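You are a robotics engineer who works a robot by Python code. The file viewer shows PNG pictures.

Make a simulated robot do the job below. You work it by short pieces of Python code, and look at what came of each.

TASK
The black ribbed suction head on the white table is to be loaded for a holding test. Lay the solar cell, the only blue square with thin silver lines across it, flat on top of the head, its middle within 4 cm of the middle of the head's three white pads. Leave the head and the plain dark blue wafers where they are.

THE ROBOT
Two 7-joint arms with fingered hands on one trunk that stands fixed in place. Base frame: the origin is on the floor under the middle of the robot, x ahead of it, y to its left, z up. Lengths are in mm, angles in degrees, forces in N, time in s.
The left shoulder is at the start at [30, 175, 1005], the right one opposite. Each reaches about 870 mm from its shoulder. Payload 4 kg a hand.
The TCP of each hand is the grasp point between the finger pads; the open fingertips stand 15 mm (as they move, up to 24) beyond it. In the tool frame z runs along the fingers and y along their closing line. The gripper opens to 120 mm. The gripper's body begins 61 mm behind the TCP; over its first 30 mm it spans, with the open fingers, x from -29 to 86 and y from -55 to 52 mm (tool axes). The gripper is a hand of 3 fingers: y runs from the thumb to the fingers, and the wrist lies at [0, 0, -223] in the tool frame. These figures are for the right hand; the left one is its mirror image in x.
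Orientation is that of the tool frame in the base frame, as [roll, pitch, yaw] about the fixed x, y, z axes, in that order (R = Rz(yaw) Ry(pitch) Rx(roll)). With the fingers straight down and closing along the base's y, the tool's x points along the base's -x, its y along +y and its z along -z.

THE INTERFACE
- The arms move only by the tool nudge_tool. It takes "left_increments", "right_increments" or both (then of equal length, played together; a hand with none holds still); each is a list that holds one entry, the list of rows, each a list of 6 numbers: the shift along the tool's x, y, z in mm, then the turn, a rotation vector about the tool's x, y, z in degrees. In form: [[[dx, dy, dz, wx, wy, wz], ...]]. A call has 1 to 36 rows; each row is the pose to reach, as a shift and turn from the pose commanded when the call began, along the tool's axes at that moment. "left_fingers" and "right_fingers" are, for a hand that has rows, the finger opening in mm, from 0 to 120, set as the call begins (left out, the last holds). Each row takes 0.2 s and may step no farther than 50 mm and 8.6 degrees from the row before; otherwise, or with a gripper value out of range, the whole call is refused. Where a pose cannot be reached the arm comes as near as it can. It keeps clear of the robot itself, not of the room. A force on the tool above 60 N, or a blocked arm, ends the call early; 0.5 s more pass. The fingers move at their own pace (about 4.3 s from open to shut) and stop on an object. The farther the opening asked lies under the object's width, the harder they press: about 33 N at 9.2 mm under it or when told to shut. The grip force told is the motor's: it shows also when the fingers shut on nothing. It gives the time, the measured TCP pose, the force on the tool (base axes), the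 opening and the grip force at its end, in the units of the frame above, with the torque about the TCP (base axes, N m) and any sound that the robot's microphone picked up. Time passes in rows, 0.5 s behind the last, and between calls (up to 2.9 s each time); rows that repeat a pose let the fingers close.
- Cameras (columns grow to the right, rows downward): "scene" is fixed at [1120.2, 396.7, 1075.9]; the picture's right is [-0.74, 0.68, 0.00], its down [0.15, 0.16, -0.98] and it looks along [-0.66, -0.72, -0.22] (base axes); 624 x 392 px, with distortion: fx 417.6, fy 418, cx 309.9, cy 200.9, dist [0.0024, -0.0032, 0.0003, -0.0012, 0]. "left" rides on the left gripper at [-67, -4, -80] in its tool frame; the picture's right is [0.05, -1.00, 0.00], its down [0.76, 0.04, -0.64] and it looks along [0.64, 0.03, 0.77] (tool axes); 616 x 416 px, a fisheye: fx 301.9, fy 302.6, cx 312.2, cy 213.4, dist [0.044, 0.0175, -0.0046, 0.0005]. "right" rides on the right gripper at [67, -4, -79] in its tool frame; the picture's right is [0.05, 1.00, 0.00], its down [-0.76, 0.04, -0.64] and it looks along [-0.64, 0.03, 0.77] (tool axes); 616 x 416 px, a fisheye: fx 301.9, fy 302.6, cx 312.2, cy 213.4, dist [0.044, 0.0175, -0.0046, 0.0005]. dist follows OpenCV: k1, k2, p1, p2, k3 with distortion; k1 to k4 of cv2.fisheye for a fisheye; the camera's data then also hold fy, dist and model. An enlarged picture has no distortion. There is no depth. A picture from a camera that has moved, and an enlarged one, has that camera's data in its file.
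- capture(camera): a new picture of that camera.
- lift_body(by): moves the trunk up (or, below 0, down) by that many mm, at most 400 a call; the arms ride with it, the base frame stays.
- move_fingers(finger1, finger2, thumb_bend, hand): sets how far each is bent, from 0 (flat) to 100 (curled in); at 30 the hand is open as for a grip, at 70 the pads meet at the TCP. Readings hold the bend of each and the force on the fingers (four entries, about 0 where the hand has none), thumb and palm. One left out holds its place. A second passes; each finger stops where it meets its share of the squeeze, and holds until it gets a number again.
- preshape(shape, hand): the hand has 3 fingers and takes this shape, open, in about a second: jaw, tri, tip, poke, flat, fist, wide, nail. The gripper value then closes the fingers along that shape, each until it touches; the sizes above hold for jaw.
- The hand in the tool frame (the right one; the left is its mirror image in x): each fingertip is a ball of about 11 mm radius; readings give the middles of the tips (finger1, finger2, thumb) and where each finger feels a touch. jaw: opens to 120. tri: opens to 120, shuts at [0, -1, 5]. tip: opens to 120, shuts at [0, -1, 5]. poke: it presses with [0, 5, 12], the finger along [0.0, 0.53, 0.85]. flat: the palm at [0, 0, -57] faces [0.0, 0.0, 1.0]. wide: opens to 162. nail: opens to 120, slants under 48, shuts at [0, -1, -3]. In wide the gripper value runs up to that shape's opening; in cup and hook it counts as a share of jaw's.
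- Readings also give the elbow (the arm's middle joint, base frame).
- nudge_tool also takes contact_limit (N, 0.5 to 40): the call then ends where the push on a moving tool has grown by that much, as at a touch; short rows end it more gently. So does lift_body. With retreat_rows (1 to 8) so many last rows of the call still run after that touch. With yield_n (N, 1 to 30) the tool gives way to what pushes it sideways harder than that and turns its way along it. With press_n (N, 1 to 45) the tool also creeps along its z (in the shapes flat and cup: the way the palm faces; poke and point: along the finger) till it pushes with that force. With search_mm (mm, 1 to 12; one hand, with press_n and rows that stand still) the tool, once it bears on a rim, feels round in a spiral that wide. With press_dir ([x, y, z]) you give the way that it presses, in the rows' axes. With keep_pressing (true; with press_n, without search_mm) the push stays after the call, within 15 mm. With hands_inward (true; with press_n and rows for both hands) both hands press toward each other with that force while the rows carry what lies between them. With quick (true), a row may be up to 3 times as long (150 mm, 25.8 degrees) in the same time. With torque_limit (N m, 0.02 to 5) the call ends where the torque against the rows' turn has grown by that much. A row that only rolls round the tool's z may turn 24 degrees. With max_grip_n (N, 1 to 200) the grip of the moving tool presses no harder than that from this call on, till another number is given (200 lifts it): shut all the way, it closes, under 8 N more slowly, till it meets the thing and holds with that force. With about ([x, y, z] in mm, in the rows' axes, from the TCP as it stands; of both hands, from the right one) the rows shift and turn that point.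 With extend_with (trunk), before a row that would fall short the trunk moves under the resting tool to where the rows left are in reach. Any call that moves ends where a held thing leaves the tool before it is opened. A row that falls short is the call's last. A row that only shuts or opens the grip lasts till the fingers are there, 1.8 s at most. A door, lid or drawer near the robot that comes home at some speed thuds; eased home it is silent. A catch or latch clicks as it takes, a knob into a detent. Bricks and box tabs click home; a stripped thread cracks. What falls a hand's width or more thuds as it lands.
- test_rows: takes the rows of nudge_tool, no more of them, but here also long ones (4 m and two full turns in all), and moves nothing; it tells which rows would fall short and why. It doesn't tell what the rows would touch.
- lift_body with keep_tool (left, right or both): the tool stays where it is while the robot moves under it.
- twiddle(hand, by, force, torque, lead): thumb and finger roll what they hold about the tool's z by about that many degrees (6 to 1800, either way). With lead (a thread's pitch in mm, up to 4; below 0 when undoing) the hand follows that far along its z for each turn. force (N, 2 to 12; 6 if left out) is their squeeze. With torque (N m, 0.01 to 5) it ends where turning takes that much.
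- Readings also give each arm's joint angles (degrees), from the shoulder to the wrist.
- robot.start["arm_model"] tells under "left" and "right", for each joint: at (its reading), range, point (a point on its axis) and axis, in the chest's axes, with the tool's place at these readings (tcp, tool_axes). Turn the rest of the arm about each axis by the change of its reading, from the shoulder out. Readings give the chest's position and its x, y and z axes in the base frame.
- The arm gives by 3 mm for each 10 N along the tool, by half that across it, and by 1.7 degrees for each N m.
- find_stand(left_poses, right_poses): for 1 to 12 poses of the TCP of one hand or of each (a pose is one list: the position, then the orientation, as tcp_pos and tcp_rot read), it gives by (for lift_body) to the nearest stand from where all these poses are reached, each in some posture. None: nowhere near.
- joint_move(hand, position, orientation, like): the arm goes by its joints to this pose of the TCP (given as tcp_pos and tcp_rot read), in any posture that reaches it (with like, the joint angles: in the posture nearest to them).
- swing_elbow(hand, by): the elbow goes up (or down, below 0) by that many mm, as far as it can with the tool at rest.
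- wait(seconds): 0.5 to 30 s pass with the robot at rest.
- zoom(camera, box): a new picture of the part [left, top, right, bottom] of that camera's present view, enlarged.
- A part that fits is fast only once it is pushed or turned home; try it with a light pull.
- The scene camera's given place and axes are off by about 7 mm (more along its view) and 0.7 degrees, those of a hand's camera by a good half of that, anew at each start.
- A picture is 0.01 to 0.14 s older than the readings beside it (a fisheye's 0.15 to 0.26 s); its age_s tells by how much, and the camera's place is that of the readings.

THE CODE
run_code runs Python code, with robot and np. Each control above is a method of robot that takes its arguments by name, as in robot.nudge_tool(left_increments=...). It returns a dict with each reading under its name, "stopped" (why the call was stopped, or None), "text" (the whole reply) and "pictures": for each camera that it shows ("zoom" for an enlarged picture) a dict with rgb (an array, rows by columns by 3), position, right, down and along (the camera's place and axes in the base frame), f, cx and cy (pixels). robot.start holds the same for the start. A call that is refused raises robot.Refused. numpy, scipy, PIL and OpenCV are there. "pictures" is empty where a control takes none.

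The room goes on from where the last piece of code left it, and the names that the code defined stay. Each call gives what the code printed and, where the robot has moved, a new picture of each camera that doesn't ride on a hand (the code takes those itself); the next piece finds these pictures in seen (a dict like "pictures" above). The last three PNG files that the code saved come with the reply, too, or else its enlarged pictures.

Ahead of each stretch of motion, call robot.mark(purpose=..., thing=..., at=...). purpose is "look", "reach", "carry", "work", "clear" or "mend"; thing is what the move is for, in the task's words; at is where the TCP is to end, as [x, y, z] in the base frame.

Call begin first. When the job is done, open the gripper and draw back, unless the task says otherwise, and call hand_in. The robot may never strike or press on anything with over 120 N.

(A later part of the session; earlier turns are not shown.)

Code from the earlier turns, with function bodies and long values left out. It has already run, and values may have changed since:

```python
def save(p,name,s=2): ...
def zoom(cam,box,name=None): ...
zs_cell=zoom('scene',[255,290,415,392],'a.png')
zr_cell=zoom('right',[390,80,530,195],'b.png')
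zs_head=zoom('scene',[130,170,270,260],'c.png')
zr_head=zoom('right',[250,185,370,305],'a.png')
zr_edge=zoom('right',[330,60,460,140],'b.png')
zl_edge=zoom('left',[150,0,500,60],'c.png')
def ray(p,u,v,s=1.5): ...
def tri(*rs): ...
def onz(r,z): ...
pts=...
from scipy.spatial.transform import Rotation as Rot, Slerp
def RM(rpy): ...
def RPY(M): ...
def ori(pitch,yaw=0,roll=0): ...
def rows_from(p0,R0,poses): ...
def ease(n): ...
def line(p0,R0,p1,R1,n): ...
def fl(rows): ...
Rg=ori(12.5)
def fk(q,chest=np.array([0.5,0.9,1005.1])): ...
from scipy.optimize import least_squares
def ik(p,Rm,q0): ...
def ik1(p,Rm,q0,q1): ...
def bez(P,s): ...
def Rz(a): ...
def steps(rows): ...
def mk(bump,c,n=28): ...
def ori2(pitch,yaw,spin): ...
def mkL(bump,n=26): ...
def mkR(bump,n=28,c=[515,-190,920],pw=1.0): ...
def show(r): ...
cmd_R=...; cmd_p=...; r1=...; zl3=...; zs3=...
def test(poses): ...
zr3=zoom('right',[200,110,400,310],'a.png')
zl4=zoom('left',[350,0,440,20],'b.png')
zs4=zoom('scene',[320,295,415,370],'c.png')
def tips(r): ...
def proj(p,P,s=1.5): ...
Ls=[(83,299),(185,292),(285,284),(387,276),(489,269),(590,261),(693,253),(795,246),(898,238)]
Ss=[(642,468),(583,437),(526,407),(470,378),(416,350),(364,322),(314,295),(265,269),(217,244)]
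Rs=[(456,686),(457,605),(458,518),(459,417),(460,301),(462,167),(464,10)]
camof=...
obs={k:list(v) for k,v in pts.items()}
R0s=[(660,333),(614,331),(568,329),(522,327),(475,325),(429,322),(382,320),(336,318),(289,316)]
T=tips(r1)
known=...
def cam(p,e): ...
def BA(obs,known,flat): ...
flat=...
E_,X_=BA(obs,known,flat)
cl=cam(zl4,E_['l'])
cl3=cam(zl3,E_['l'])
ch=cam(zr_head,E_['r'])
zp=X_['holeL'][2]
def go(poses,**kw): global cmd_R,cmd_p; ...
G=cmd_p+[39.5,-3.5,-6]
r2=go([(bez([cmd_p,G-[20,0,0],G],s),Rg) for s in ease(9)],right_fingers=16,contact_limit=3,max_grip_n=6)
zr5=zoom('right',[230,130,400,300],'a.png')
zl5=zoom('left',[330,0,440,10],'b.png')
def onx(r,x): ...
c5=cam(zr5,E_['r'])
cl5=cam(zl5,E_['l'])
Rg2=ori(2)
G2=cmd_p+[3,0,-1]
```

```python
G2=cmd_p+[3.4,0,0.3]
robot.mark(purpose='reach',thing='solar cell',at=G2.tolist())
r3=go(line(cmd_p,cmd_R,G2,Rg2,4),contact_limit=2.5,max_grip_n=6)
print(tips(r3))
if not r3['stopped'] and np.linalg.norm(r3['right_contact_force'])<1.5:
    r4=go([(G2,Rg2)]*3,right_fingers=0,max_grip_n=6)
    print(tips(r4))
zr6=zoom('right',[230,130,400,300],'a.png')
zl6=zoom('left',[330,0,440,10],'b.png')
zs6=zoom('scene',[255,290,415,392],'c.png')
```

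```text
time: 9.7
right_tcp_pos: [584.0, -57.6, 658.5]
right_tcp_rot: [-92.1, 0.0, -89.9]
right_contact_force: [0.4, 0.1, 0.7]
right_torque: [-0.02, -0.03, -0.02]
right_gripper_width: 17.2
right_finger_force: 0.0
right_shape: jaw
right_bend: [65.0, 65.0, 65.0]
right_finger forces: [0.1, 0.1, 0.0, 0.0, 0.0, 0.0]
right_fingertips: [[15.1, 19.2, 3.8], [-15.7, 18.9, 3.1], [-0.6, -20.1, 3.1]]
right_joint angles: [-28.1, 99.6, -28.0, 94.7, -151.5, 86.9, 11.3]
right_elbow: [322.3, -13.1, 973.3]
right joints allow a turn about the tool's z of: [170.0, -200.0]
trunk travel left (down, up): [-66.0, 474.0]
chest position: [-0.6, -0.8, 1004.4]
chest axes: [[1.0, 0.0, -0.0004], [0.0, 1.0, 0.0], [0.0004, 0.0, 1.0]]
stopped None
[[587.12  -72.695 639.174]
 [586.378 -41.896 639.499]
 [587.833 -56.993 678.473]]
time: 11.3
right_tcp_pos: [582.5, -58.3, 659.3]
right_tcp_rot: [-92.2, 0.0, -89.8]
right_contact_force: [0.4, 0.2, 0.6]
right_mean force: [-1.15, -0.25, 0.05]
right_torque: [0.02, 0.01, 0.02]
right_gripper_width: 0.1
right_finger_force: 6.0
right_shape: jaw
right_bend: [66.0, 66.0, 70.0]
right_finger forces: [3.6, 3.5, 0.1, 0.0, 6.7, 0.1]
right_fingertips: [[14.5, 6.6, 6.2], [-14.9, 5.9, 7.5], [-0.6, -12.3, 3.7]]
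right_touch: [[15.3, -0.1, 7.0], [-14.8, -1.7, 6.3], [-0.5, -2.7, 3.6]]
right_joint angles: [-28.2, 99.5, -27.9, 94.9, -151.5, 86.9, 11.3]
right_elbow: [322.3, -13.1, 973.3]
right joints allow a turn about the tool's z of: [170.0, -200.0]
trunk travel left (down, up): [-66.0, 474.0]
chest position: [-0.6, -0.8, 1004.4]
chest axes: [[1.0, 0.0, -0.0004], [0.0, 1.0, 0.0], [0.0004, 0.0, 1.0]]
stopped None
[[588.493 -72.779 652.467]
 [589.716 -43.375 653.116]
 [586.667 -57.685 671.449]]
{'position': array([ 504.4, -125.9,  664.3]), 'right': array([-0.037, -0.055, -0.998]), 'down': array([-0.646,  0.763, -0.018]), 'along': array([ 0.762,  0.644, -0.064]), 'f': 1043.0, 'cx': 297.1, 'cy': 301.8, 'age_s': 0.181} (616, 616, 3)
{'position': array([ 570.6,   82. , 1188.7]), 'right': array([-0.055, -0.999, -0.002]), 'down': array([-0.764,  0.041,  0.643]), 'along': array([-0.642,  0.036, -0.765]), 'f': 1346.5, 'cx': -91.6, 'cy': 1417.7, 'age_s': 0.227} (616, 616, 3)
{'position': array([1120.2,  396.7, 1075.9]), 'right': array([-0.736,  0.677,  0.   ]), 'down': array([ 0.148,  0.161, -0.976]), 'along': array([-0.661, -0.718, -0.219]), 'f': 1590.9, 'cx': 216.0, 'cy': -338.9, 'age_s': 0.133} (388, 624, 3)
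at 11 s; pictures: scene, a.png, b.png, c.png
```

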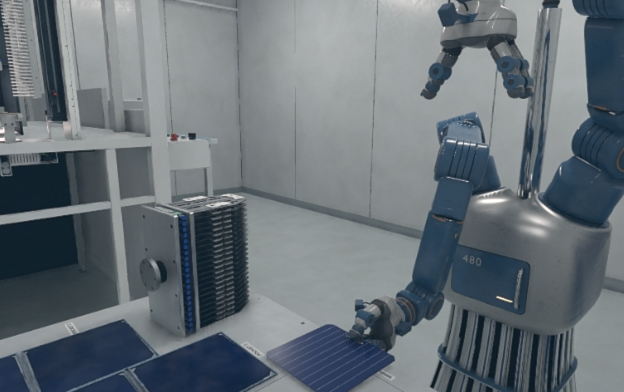

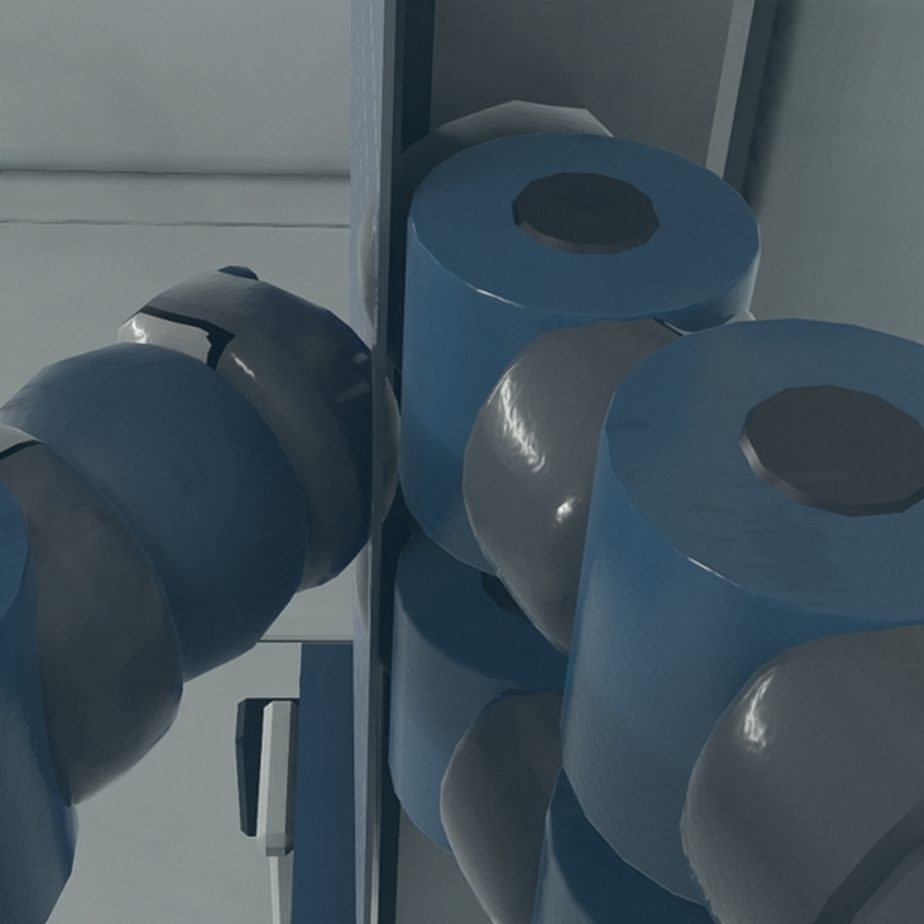

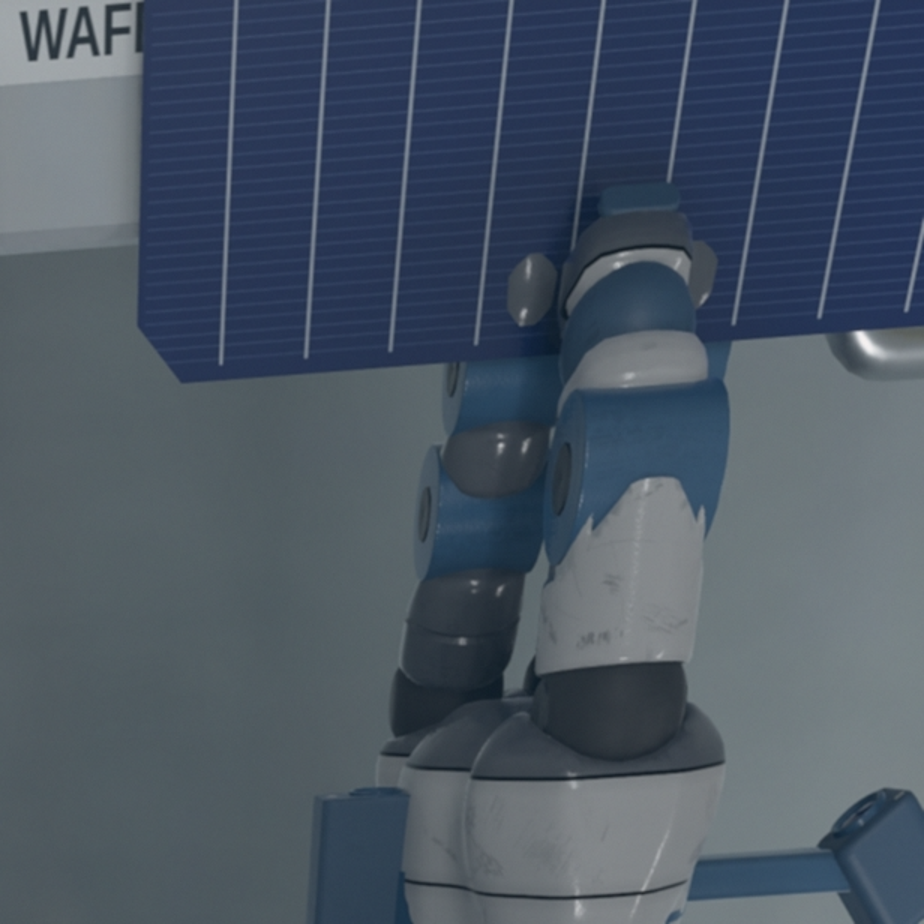

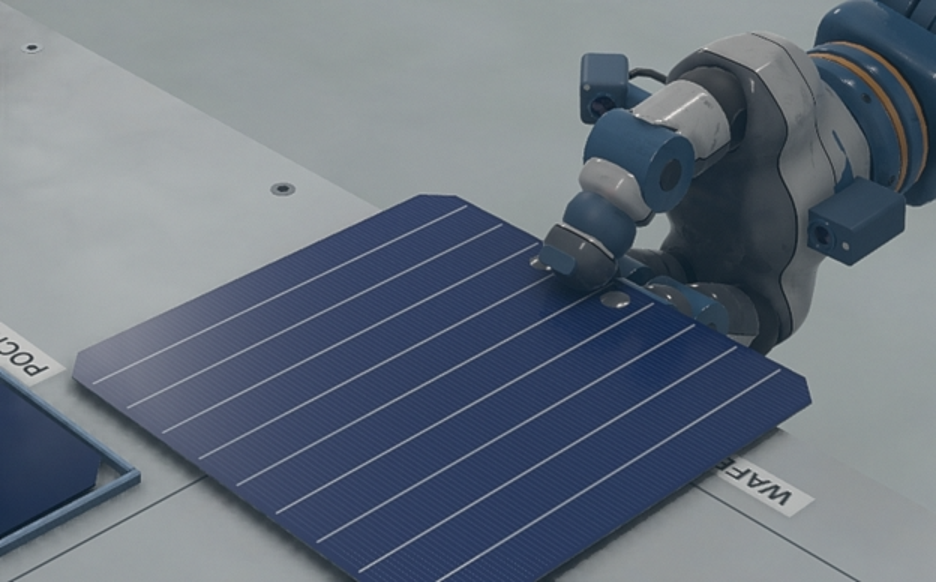

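```python
cs=cam(zs6,E_['s']);cl6=cam(zl6,E_['l'])
H=83.3;CH=74.2
loc={'nR_side':(-CH,-H),'nR_front':(-H,-CH),'nL_front':(-H,CH),'nL_side':(-CH,H),'fR_side':(CH,-H),'fR_back':(H,-CH),'fL_back':(H,CH),'fL_side':(CH,H)}
def fitcell(ob,x0):
    def f(x):
        M=RM(x[3:]);return np.concatenate([np.array(proj(c,x[:3]+M@np.r_[loc[n],0]))-[u,v] for c,n,u,v in ob])
    s=least_squares(f,x0);print('res',s.fun.round(1));return s.x
xc=fitcell([(cs,'nR_side',419,195),(cs,'nR_front',457,196),(cs,'nL_front',805,377),(cs,'nL_side',812,402),(cs,'fR_side',78,352),(cs,'fR_back',73,376),(cl6,'nL_front',182,382),(cl6,'nL_side',138,325)],[660,-50,660,0,0,0])
print(xc)
off=Rg2.T@(xc[:3]-G2);print('centre in tool',off)
YAW=-81.5
Cend=np.array([694,-351,918.])
def carrypath(n):
    out=[]
    for s in ease(n):
        c=bez([xc[:3],xc[:3]+[-25,0,190],[660,-60,1010],[690,-300,965],Cend],s)
        u=(c[1]-xc[1])/(Cend[1]-xc[1]);Rm=ori(2,YAW*u)
        out.append((c-Rm@off,Rm))
    return out
cp=carrypath(32)
print(steps(rows_from(cmd_p,cmd_R,cp)))
dE=cp[-1][1][:,2]*[1,1,0]
print(test(cp+[(cp[-1][0]-[0,0,23],cp[-1][1]),(cp[-1][0]-[0,0,23]-60*dE,cp[-1][1])]))
q=np.array(r4['right_joint angles'])
for p,Rm in cp[1::2]:
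    c=p+Rm@off;M=Rm@Rg2.T
    cor=np.array([c+M@np.r_[v,0] for v in loc.values()])
    q,e=ik(p,Rm,q)
    print(p.round(0),'cell z',round(c[2]),'ymin',round(cor[:,1].min()),q.round(0),round(e,1),fk(q)[2][5].round(0))
```

```text
res [ 0.4 -0.1 -0.8  0.1  0.1  0.3 -0.2 -0.3  1.   0.2  0.  -0.1  0.3  0.3
 -0.2 -0.5]
[661.479 -49.744 660.581   0.225  -0.708   0.264]
centre in tool [-8.756 -4.023 78.487]
(np.float64(24.297898518194224), np.float64(6.2010538235946635))
every row is in reach
[582. -59. 667.] cell z 668 ymin -133 [ -29.   98.  -28.   96. -151.   87.   11.] 0.0 [360. -58. 674.]
[580. -59. 688.] cell z 689 ymin -133 [ -30.   95.  -28.  101. -152.   88.   12.] 0.0 [357. -58. 696.]
[576. -59. 722.] cell z 723 ymin -134 [ -33.   90.  -28.  107. -152.   88.   12.] 0.0 [354. -58. 730.]
[574. -61. 765.] cell z 766 ymin -138 [ -35.   83.  -29.  113. -152.   87.   12.] 0.0 [351. -57. 773.]
[573. -65. 812.] cell z 814 ymin -148 [ -39.   75.  -30.  119. -151.   84.   11.] 0.0 [351. -54. 820.]
[574. -75. 859.] cell z 861 ymin -167 [ -42.   67.  -31.  122. -148.   80.    7.] 0.0 [354. -48. 867.]
[579. -90. 900.] cell z 901 ymin -199 [ -44.   61.  -31.  122. -141.   74.    1.] 0.0 [363. -38. 908.]
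[ 588. -112.  930.] cell z 931 ymin -241 [ -45.   57.  -32.  119. -130.   70.   -8.] 0.0 [383. -25. 938.]
[ 601. -140.  948.] cell z 949 ymin -288 [ -44.   57.  -31.  111. -117.   69.  -18.] 0.0 [418. -14. 955.]
[ 618. -172.  953.] cell z 954 ymin -335 [ -40.   60.  -30.  100. -104.   71.  -29.] 0.0 [466.  -9. 961.]
[ 636. -204.  950.] cell z 951 ymin -376 [-34.  64. -29.  86. -94.  75. -39.] 0.0 [520. -14. 958.]
[ 651. -232.  942.] cell z 943 ymin -407 [-28.  70. -28.  72. -87.  80. -47.] 0.0 [569. -26. 950.]
[ 663. -253.  932.] cell z 933 ymin -426 [-23.  75. -27.  58. -84.  84. -54.] 0.0 [605. -38. 940.]
[ 670. -266.  924.] cell z 925 ymin -438 [-19.  80. -27.  48. -82.  87. -59.] 0.0 [627. -48. 932.]
[ 673. -273.  919.] cell z 920 ymin -443 [-17.  83. -27.  41. -81.  88. -62.] 0.0 [638. -53. 926.]
[ 674. -275.  917.] cell z 918 ymin -444 [-16.  84. -27.  39. -81.  89. -63.] 0.0 [641. -55. 925.]
at 11 s; pictures: scene
```

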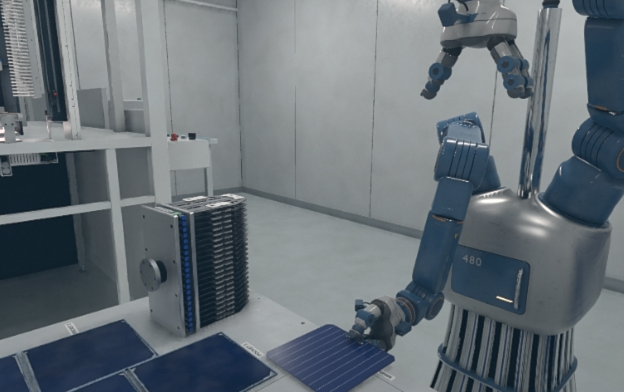

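```python
Cend=np.array([694,-343,918.]);YAW=-82
cp=carrypath(32)
dE=cp[-1][1][:,2]*[1,1,0]
t=test(cp+[(cp[-1][0]-[0,0,23],cp[-1][1]),(cp[-1][0]-[0,0,23]-50*dE,cp[-1][1])]);print(t)
if t.startswith('every'):
    robot.mark(purpose='carry',thing='solar cell',at=cp[-1][0].round(1).tolist())
    r5=go(cp,max_grip_n=6)
    pr7=robot.capture(camera='right')['pictures']['right'];save(pr7,'a.png')
    zr7=zoom('right',[210,60,430,280],'b.png')
    zs7=zoom('scene',[150,160,300,255],'c.png')
```

```text
every row is in reach
time: 18.8
right_tcp_pos: [674.7, -266.1, 916.6]
right_tcp_rot: [-92.2, -0.1, -172.1]
right_contact_force: [-0.6, -0.5, 0.0]
right_torque: [0.0, -0.05, 0.02]
right_gripper_width: 0.1
right_finger_force: 6.1
right_shape: jaw
right_bend: [65.0, 65.0, 70.0]
right_finger forces: [3.3, 3.5, 0.0, 0.0, 6.8, 0.1]
right_fingertips: [[15.0, 8.5, 6.7], [-15.3, 8.4, 6.9], [0.1, -9.5, 2.9]]
right_touch: [[14.7, -0.3, 6.5], [-15.1, -0.3, 6.6], [0.1, -1.2, 4.9]]
right_joint angles: [-17.4, 86.3, -30.5, 35.3, -75.8, 89.2, -64.7]
right_elbow: [354.1, -93.3, 1026.9]
right joints allow a turn about the tool's z of: [240.0, -100.0]
trunk travel left (down, up): [-66.0, 474.0]
chest position: [-0.5, -0.8, 1004.4]
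chest axes: [[1.0, 0.0, -0.0005], [0.0, 1.0, 0.0], [0.0005, 0.0, 1.0]]
stopped None
{'position': array([ 597.6, -198.2,  923.3]), 'right': array([-0.058,  0.029, -0.998]), 'down': array([ 0.669,  0.743, -0.018]), 'along': array([ 0.741, -0.668, -0.062]), 'f': 750.2, 'cx': 284.0, 'cy': 435.7, 'age_s': 0.199} (616, 616, 3)
{'position': array([1120.2,  396.7, 1075.9]), 'right': array([-0.736,  0.677,  0.   ]), 'down': array([ 0.148,  0.161, -0.976]), 'along': array([-0.661, -0.718, -0.219]), 'f': 1709.1, 'cx': 658.7, 'cy': 167.3, 'age_s': 0.118} (388, 624, 3)
at 19 s; pictures: scene, a.png, b.png, c.png
```

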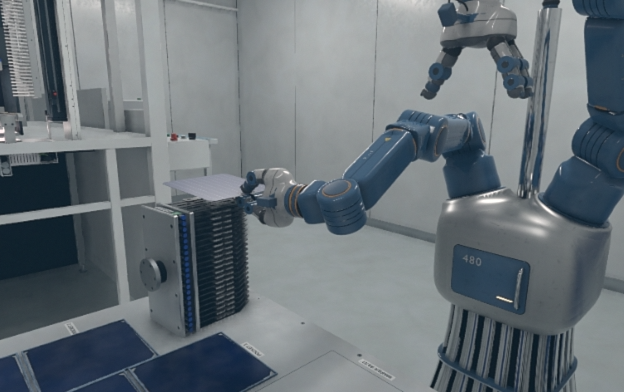

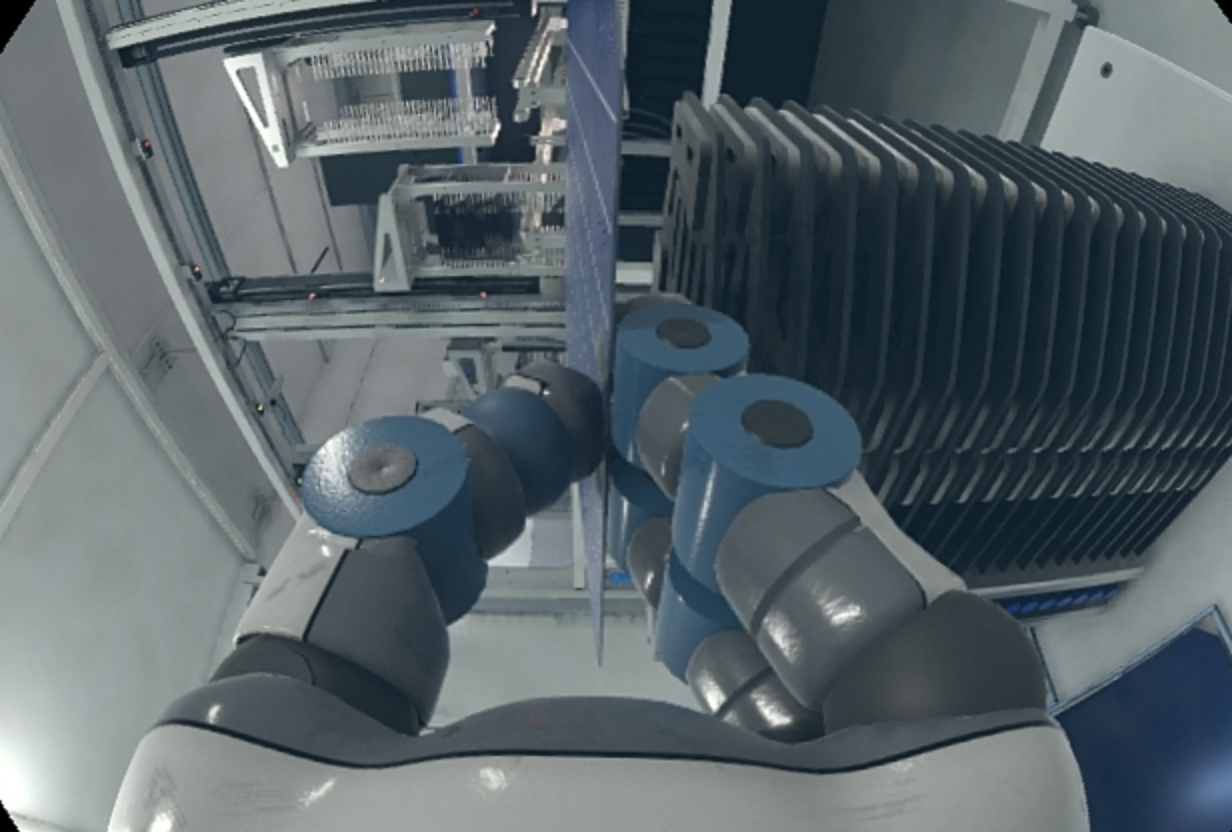

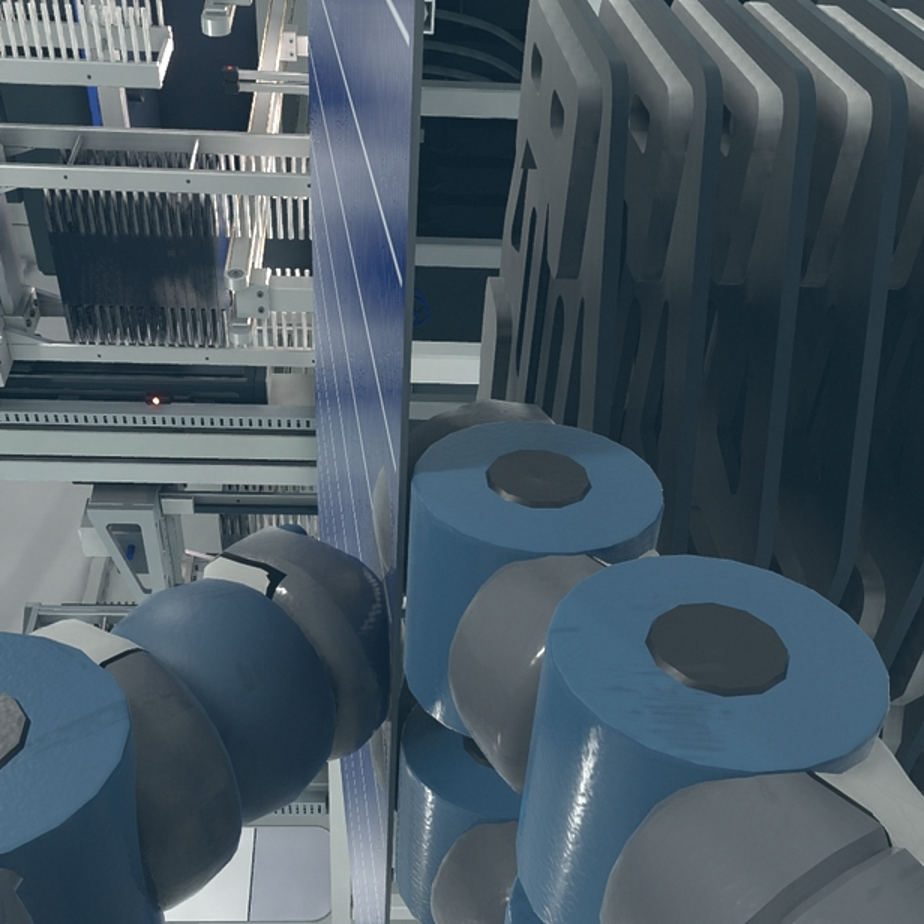

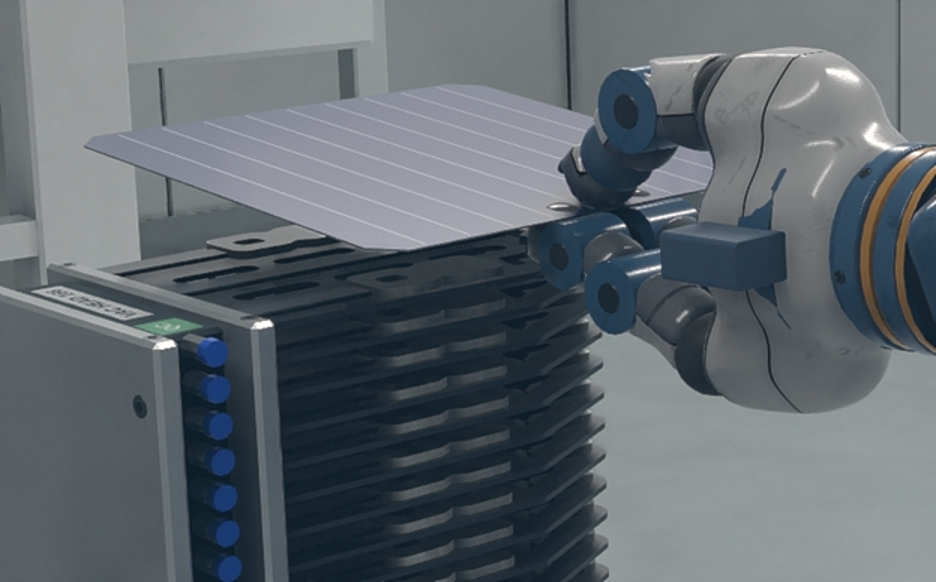

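```python
zr8=zoom('right',[260,0,400,120],'a.png')
zr9=zoom('right',[260,260,350,350],'b.png')
cs7=cam(zs7,E_['s']);cr7=cam(zr7,E_['r'])
x0=np.r_[Cend,0,-8,YAW]
ob=[(cs7,'fL_side',84,147),(cs7,'fL_back',93,137),(cs7,'fR_back',446,84),(cs7,'fR_side',481,85),(cs7,'nL_side',363,248),(cs7,'nL_front',410,250)]
xc2=fitcell(ob,x0);print(xc2)
for n in ('slotL','slotR'): print(n,np.round(proj(cr7,X_[n])))
print(tri(ray(cr7,557,114),ray(ch,506,168)),tri(ray(cr7,537,65),ray(ch,356,175)))
```

```text
{'position': array([ 597.6, -198.2,  923.3]), 'right': array([-0.058,  0.029, -0.998]), 'down': array([ 0.669,  0.743, -0.018]), 'along': array([ 0.741, -0.668, -0.062]), 'f': 1114.6, 'cx': 226.9, 'cy': 956.7, 'age_s': 0.199} (616, 616, 3)
{'position': array([ 597.6, -198.2,  923.3]), 'right': array([-0.058,  0.029, -0.998]), 'down': array([ 0.669,  0.743, -0.018]), 'along': array([ 0.741, -0.668, -0.062]), 'f': 1873.3, 'cx': 356.4, 'cy': -290.6, 'age_s': 0.199} (616, 616, 3)
res [-0.3 -0.3  0.1  0.4  0.3 -0.3 -0.2  0.3  1.3  0.1 -1.2 -0.1]
[ 693.441 -348.309  923.072   -0.342   -4.833  -81.92 ]
slotL [565. 123.]
slotR [544.  72.]
(array([ 650.4, -343.5,  895.8]), [0.0, 0.0]) (array([ 653.1, -367.3,  895.7]), [0.0, 0.0])
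at 19 s; pictures: a.png, b.png
```

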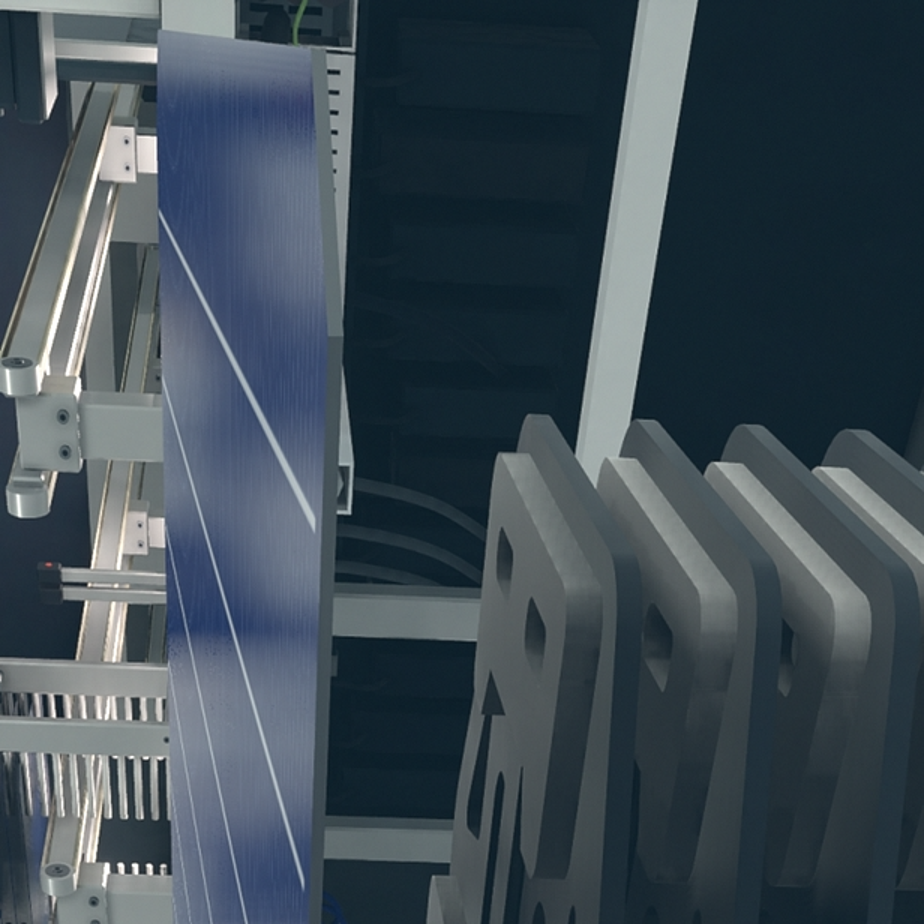

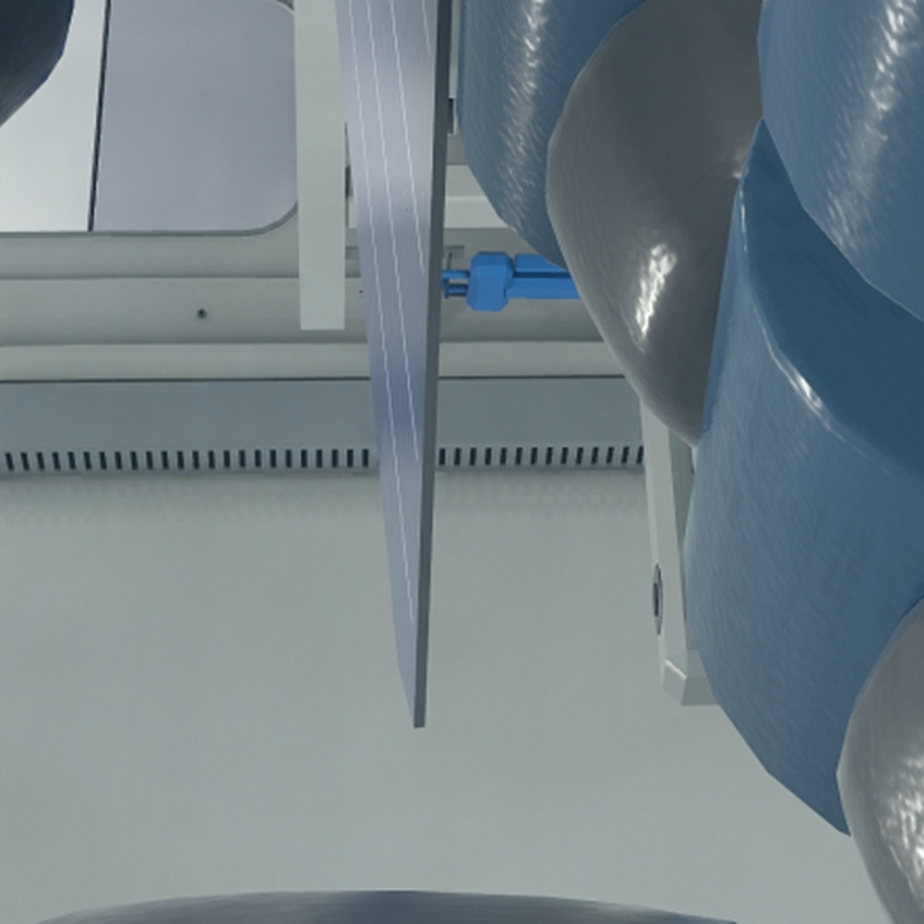

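```python
cr8=cam(zr8,E_['r']);cr9=cam(zr9,E_['r'])
xc3=fitcell(ob+[(cr8,'nR_front',329,335),(cr8,'nR_side',312,47),(cr8,'fR_side',159,30),(cr9,'nL_front',414,727)],x0);print(xc3)
P=cmd_p+[0,0,-20.8];RP=ori(6.8,YAW)
t=test([(P,RP),(P-55*dE,RP)]);print(t)
if t.startswith('every') and abs(xc3[4]+4.8)<1.2:
    robot.mark(purpose='carry',thing='solar cell',at=P.round(1).tolist())
    r6=go(line(cmd_p,cmd_R,P,RP,9),contact_limit=2,max_grip_n=6)
    zr10=zoom('right',[260,0,400,120],'a.png')
    zr11=zoom('right',[260,100,380,350],'b.png')
    zs10=zoom('scene',[150,160,300,255],'c.png')
```

```text
res [ 3.4 -2.6  3.8 -1.9  5.5 -3.   5.3 -2.4  7.1 -2.1  4.8 -2.4 -0.4 -0.5
 -0.4  2.1  2.8  4.8  1.5 -2.9]
[ 694.525 -342.703  924.867   -0.397   -4.778  -81.949]
every row is in reach
time: 20.9
right_tcp_pos: [675.9, -267.6, 894.9]
right_tcp_rot: [-96.5, 0.0, -172.0]
right_contact_force: [0.1, -0.2, 0.0]
right_torque: [0.04, 0.0, -0.02]
right_gripper_width: 0.1
right_finger_force: 5.9
right_shape: jaw
right_bend: [65.0, 65.0, 70.0]
right_finger forces: [3.9, 4.1, 0.0, 0.0, 7.8, 0.1]
right_fingertips: [[15.0, 8.5, 6.7], [-15.3, 8.4, 6.9], [0.2, -10.3, 2.7]]
right_touch: [[15.6, -0.5, 6.1], [-15.6, -1.6, 5.7], [-0.6, -0.3, 3.2]]
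right_joint angles: [-16.6, 86.4, -28.6, 35.2, -73.8, 87.7, -64.3]
right_elbow: [357.0, -96.6, 1020.9]
right joints allow a turn about the tool's z of: [240.0, -100.0]
trunk travel left (down, up): [-66.0, 474.0]
chest position: [-0.3, -0.8, 1004.4]
chest axes: [[1.0, 0.0, -0.0007], [0.0, 1.0, 0.0], [0.0007, 0.0, 1.0]]
stopped None
{'position': array([ 597.5, -197.5,  908.8]), 'right': array([-0.068,  0.106, -0.992]), 'down': array([0.666, 0.745, 0.034]), 'along': array([ 0.743, -0.659, -0.121]), 'f': 1114.6, 'cx': 226.9, 'cy': 956.7, 'age_s': 0.204} (616, 616, 3)
{'position': array([ 597.5, -197.5,  908.8]), 'right': array([-0.068,  0.106, -0.992]), 'down': array([0.666, 0.745, 0.034]), 'along': array([ 0.743, -0.659, -0.121]), 'f': 697.0, 'cx': 288.1, 'cy': 276.4, 'age_s': 0.204} (616, 616, 3)
{'position': array([1120.2,  396.7, 1075.9]), 'right': array([-0.736,  0.677,  0.   ]), 'down': array([ 0.148,  0.161, -0.976]), 'along': array([-0.661, -0.718, -0.219]), 'f': 1709.1, 'cx': 658.7, 'cy': 167.3, 'age_s': 0.123} (388, 624, 3)
at 21 s; pictures: scene, a.png, b.png, c.png
```

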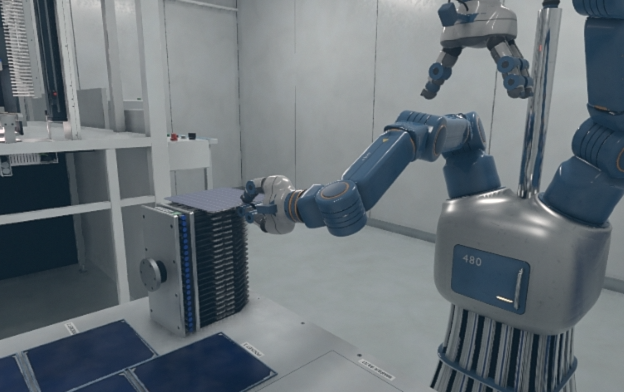

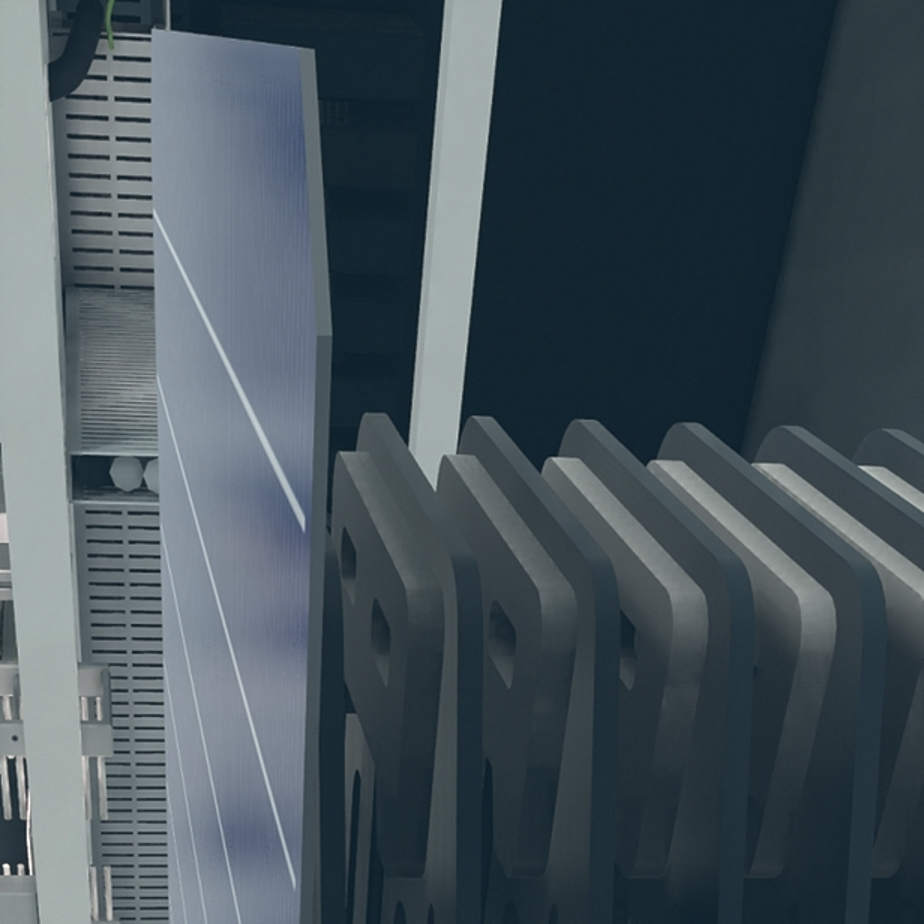

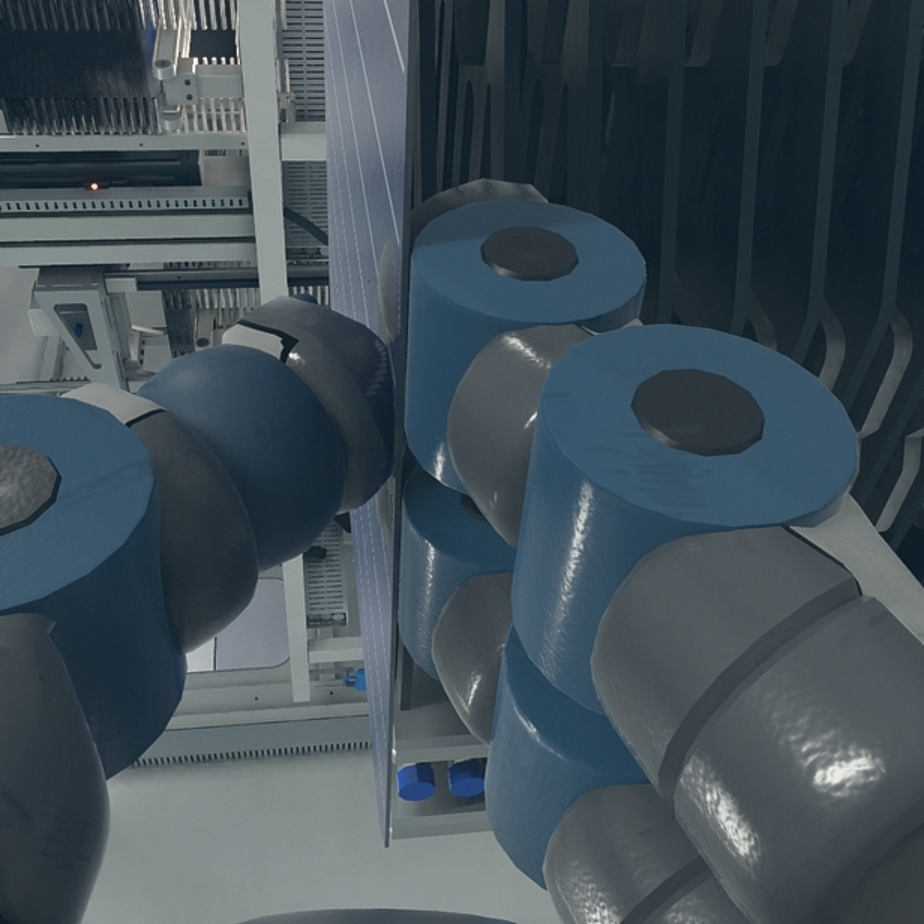

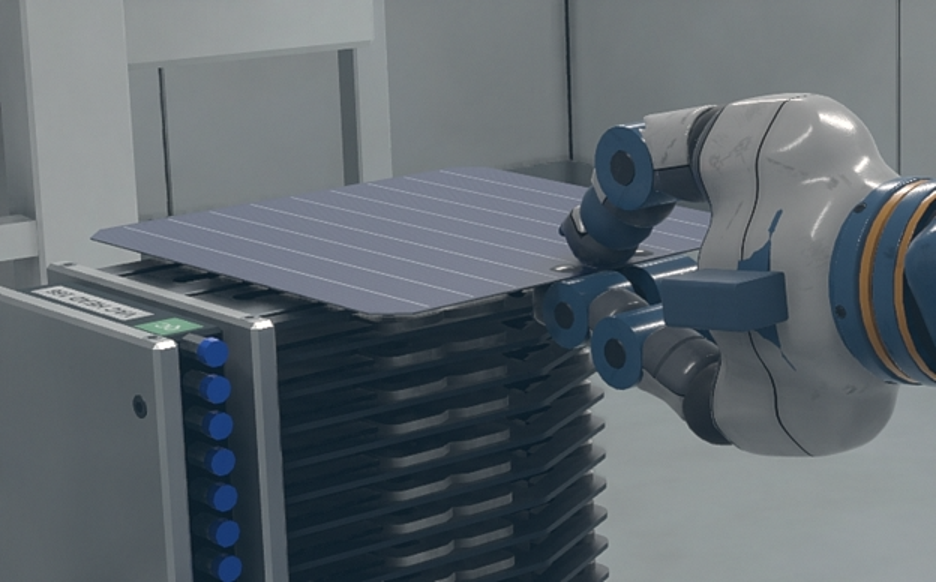

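```python
zr12=zoom('right',[260,260,350,350],'a.png')
zs11=zoom('scene',[165,190,255,240],'b.png')
cs10=cam(zs10,E_['s']);cr10=cam(zr10,E_['r']);cr11=cam(zr11,E_['r'])
obS=[(cs10,'fL_side',90,239),(cs10,'fL_back',99,229),(cs10,'fR_back',451,168),(cs10,'fR_side',486,168),(cs10,'nL_side',366,313),(cs10,'nL_front',413,313)]
obR=[(cr10,'nR_front',317,336),(cr10,'nR_side',301,48),(cr10,'fR_side',152,29),(cr11,'nL_front',385,847)]
print(fitcell(obS,x0));print(fitcell(obR,xc3-[0,0,25,0,-4,0]));print(fitcell(obS+obR,x0))
print(tri(ray(cr10,381,634),ray(ch,506,168)),tri(ray(cr10,349,562),ray(ch,356,175)))
```

```text
{'position': array([ 597.5, -197.5,  908.8]), 'right': array([-0.068,  0.106, -0.992]), 'down': array([0.666, 0.745, 0.034]), 'along': array([ 0.743, -0.659, -0.121]), 'f': 1873.3, 'cx': 356.4, 'cy': -290.6, 'age_s': 0.204} (616, 616, 3)
{'position': array([1120.2,  396.7, 1075.9]), 'right': array([-0.736,  0.677,  0.   ]), 'down': array([ 0.148,  0.161, -0.976]), 'along': array([-0.661, -0.718, -0.219]), 'f': 2900.4, 'cx': 1004.7, 'cy': 96.1, 'age_s': 0.123} (388, 624, 3)
res [-0.4 -0.8  0.2  0.8  0.4  0.1 -0.2 -0.1  1.4  0.3 -1.3 -0.2]
[ 695.173 -344.587  898.164   -0.012   -0.431  -82.155]
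res [ 0.8 -0.  -0.8  0.   0.1 -0.  -0.2 -0. ]
[ 694.608 -341.099  899.037   -0.301   -0.495  -81.924]
res [ 2.9 -1.   3.2  0.4  2.6 -2.2  2.1 -2.5  7.7  0.3  5.2 -0.3  0.5 -1.3
 -0.7  3.1  1.3  2.3 -0.9 -6.8]
[ 694.926 -342.281  898.965   -0.247   -0.485  -81.893]
(array([ 655.1, -343.6,  884.8]), [3.3, 3.3]) (array([ 658. , -368.2,  884.6]), [3.2, 3.2])
at 21 s; pictures: a.png, b.png
```

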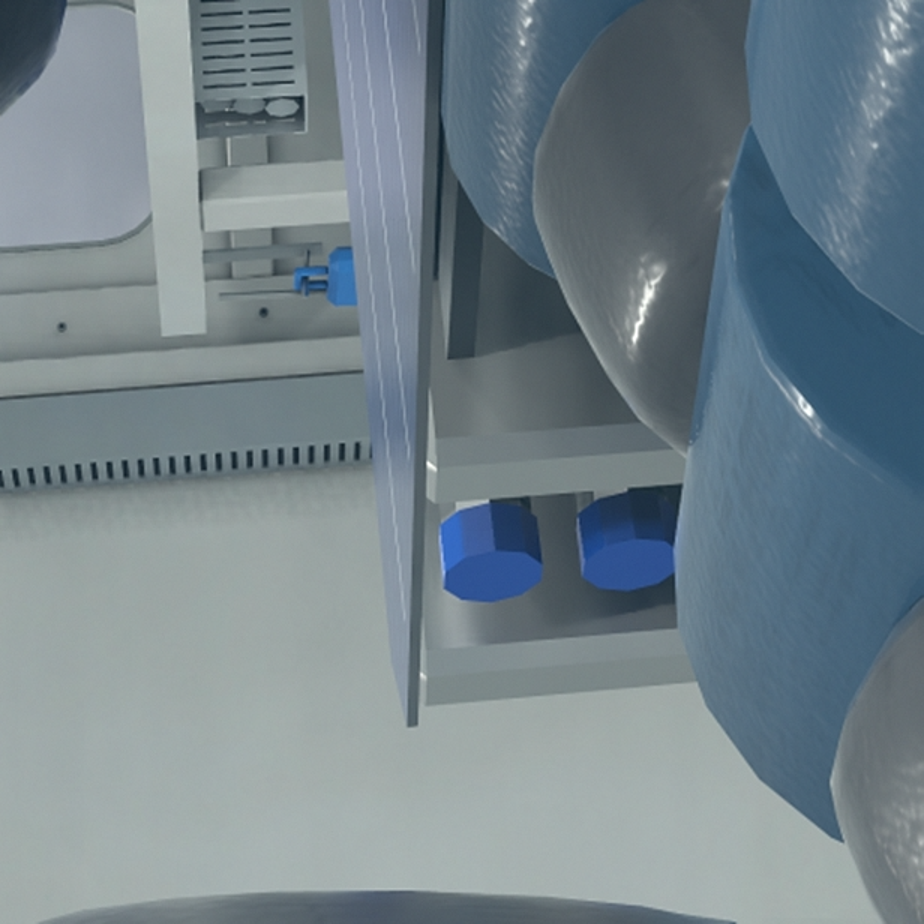

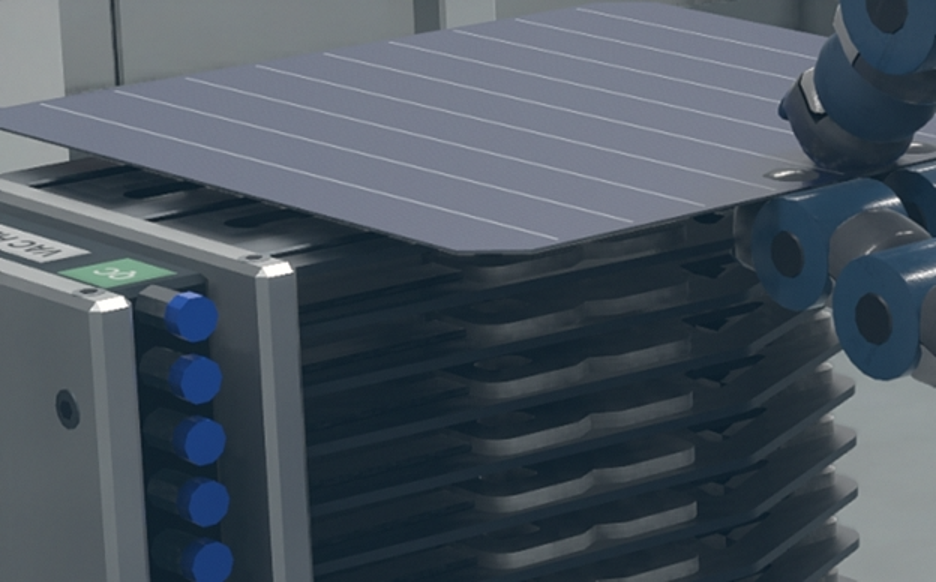

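```python
P1=cmd_p+[0,0,-1.2]
END=np.array([625,-150,935.])
ret=[(bez([P1,P1-70*dE,P1-80*dE+[-5,0,0],END],s),ori(6.8,YAW+17*s**3)) for s in ease(12)]
t=test([(P1,RP)]+ret);print(t)
if t.startswith('every'):
    robot.mark(purpose='clear',thing='solar cell',at=END.tolist())
    r7=go(line(cmd_p,cmd_R,P1,RP,2)+[(P1,RP)],right_fingers=28)
    if r7['right_gripper_width']>18 and not r7['stopped'] and max(r7['right_finger forces'])<0.5:
        r8=go(ret)
    pr8=robot.capture(camera='right')['pictures']['right'];save(pr8,'a.png')
    zs12=zoom('scene',[150,160,300,255],'c.png')
```

```text
every row is in reach
time: 22.7
right_tcp_pos: [675.0, -266.9, 894.1]
right_tcp_rot: [-96.4, 0.0, -172.0]
right_contact_force: [0.4, -0.4, -0.1]
right_torque: [-0.02, 0.0, 0.01]
right_gripper_width: 28.9
right_finger_force: 0.1
right_shape: jaw
right_bend: [61.0, 61.0, 60.0]
right_finger forces: [0.0, 0.1, 0.0, 0.0, 0.1, 0.0]
right_fingertips: [[15.5, 24.2, 4.4], [-14.9, 23.2, 6.1], [-0.2, -26.0, 3.7]]
right_joint angles: [-16.7, 86.3, -28.7, 35.6, -73.8, 87.7, -64.0]
right_elbow: [356.3, -96.3, 1022.6]
right joints allow a turn about the tool's z of: [240.0, -110.0]
trunk travel left (down, up): [-66.0, 474.0]
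chest position: [-0.5, -0.8, 1004.4]
chest axes: [[1.0, 0.0, -0.0005], [0.0, 1.0, 0.0], [0.0005, 0.0, 1.0]]
stopped None
time: 25.4
right_tcp_pos: [624.8, -150.1, 935.1]
right_tcp_rot: [-96.7, -0.1, -155.1]
right_contact_force: [0.0, -0.3, 0.2]
right_torque: [-0.03, -0.02, 0.01]
right_gripper_width: 28.9
right_finger_force: 0.1
right_shape: jaw
right_bend: [61.0, 61.0, 60.0]
right_finger forces: [0.0, 0.0, 0.0, 0.0, 0.1, 0.0]
right_fingertips: [[15.0, 24.1, 5.0], [-14.9, 23.2, 6.1], [-0.2, -26.0, 3.7]]
right_joint angles: [-37.9, 70.2, -27.9, 75.4, -79.2, 79.8, -47.0]
right_elbow: [294.8, -30.4, 1146.3]
right joints allow a turn about the tool's z of: [220.0, -120.0]
trunk travel left (down, up): [-66.0, 474.0]
chest position: [-0.6, -0.7, 1004.4]
chest axes: [[1.0, 0.0, -0.0004], [0.0, 1.0, -0.0001], [0.0004, 0.0001, 1.0]]
stopped None
{'position': array([1120.2,  396.7, 1075.9]), 'right': array([-0.736,  0.677,  0.   ]), 'down': array([ 0.148,  0.161, -0.976]), 'along': array([-0.661, -0.718, -0.219]), 'f': 1709.1, 'cx': 658.7, 'cy': 167.3, 'age_s': 0.134} (388, 624, 3)
at 25 s; pictures: scene, a.png, c.png
```

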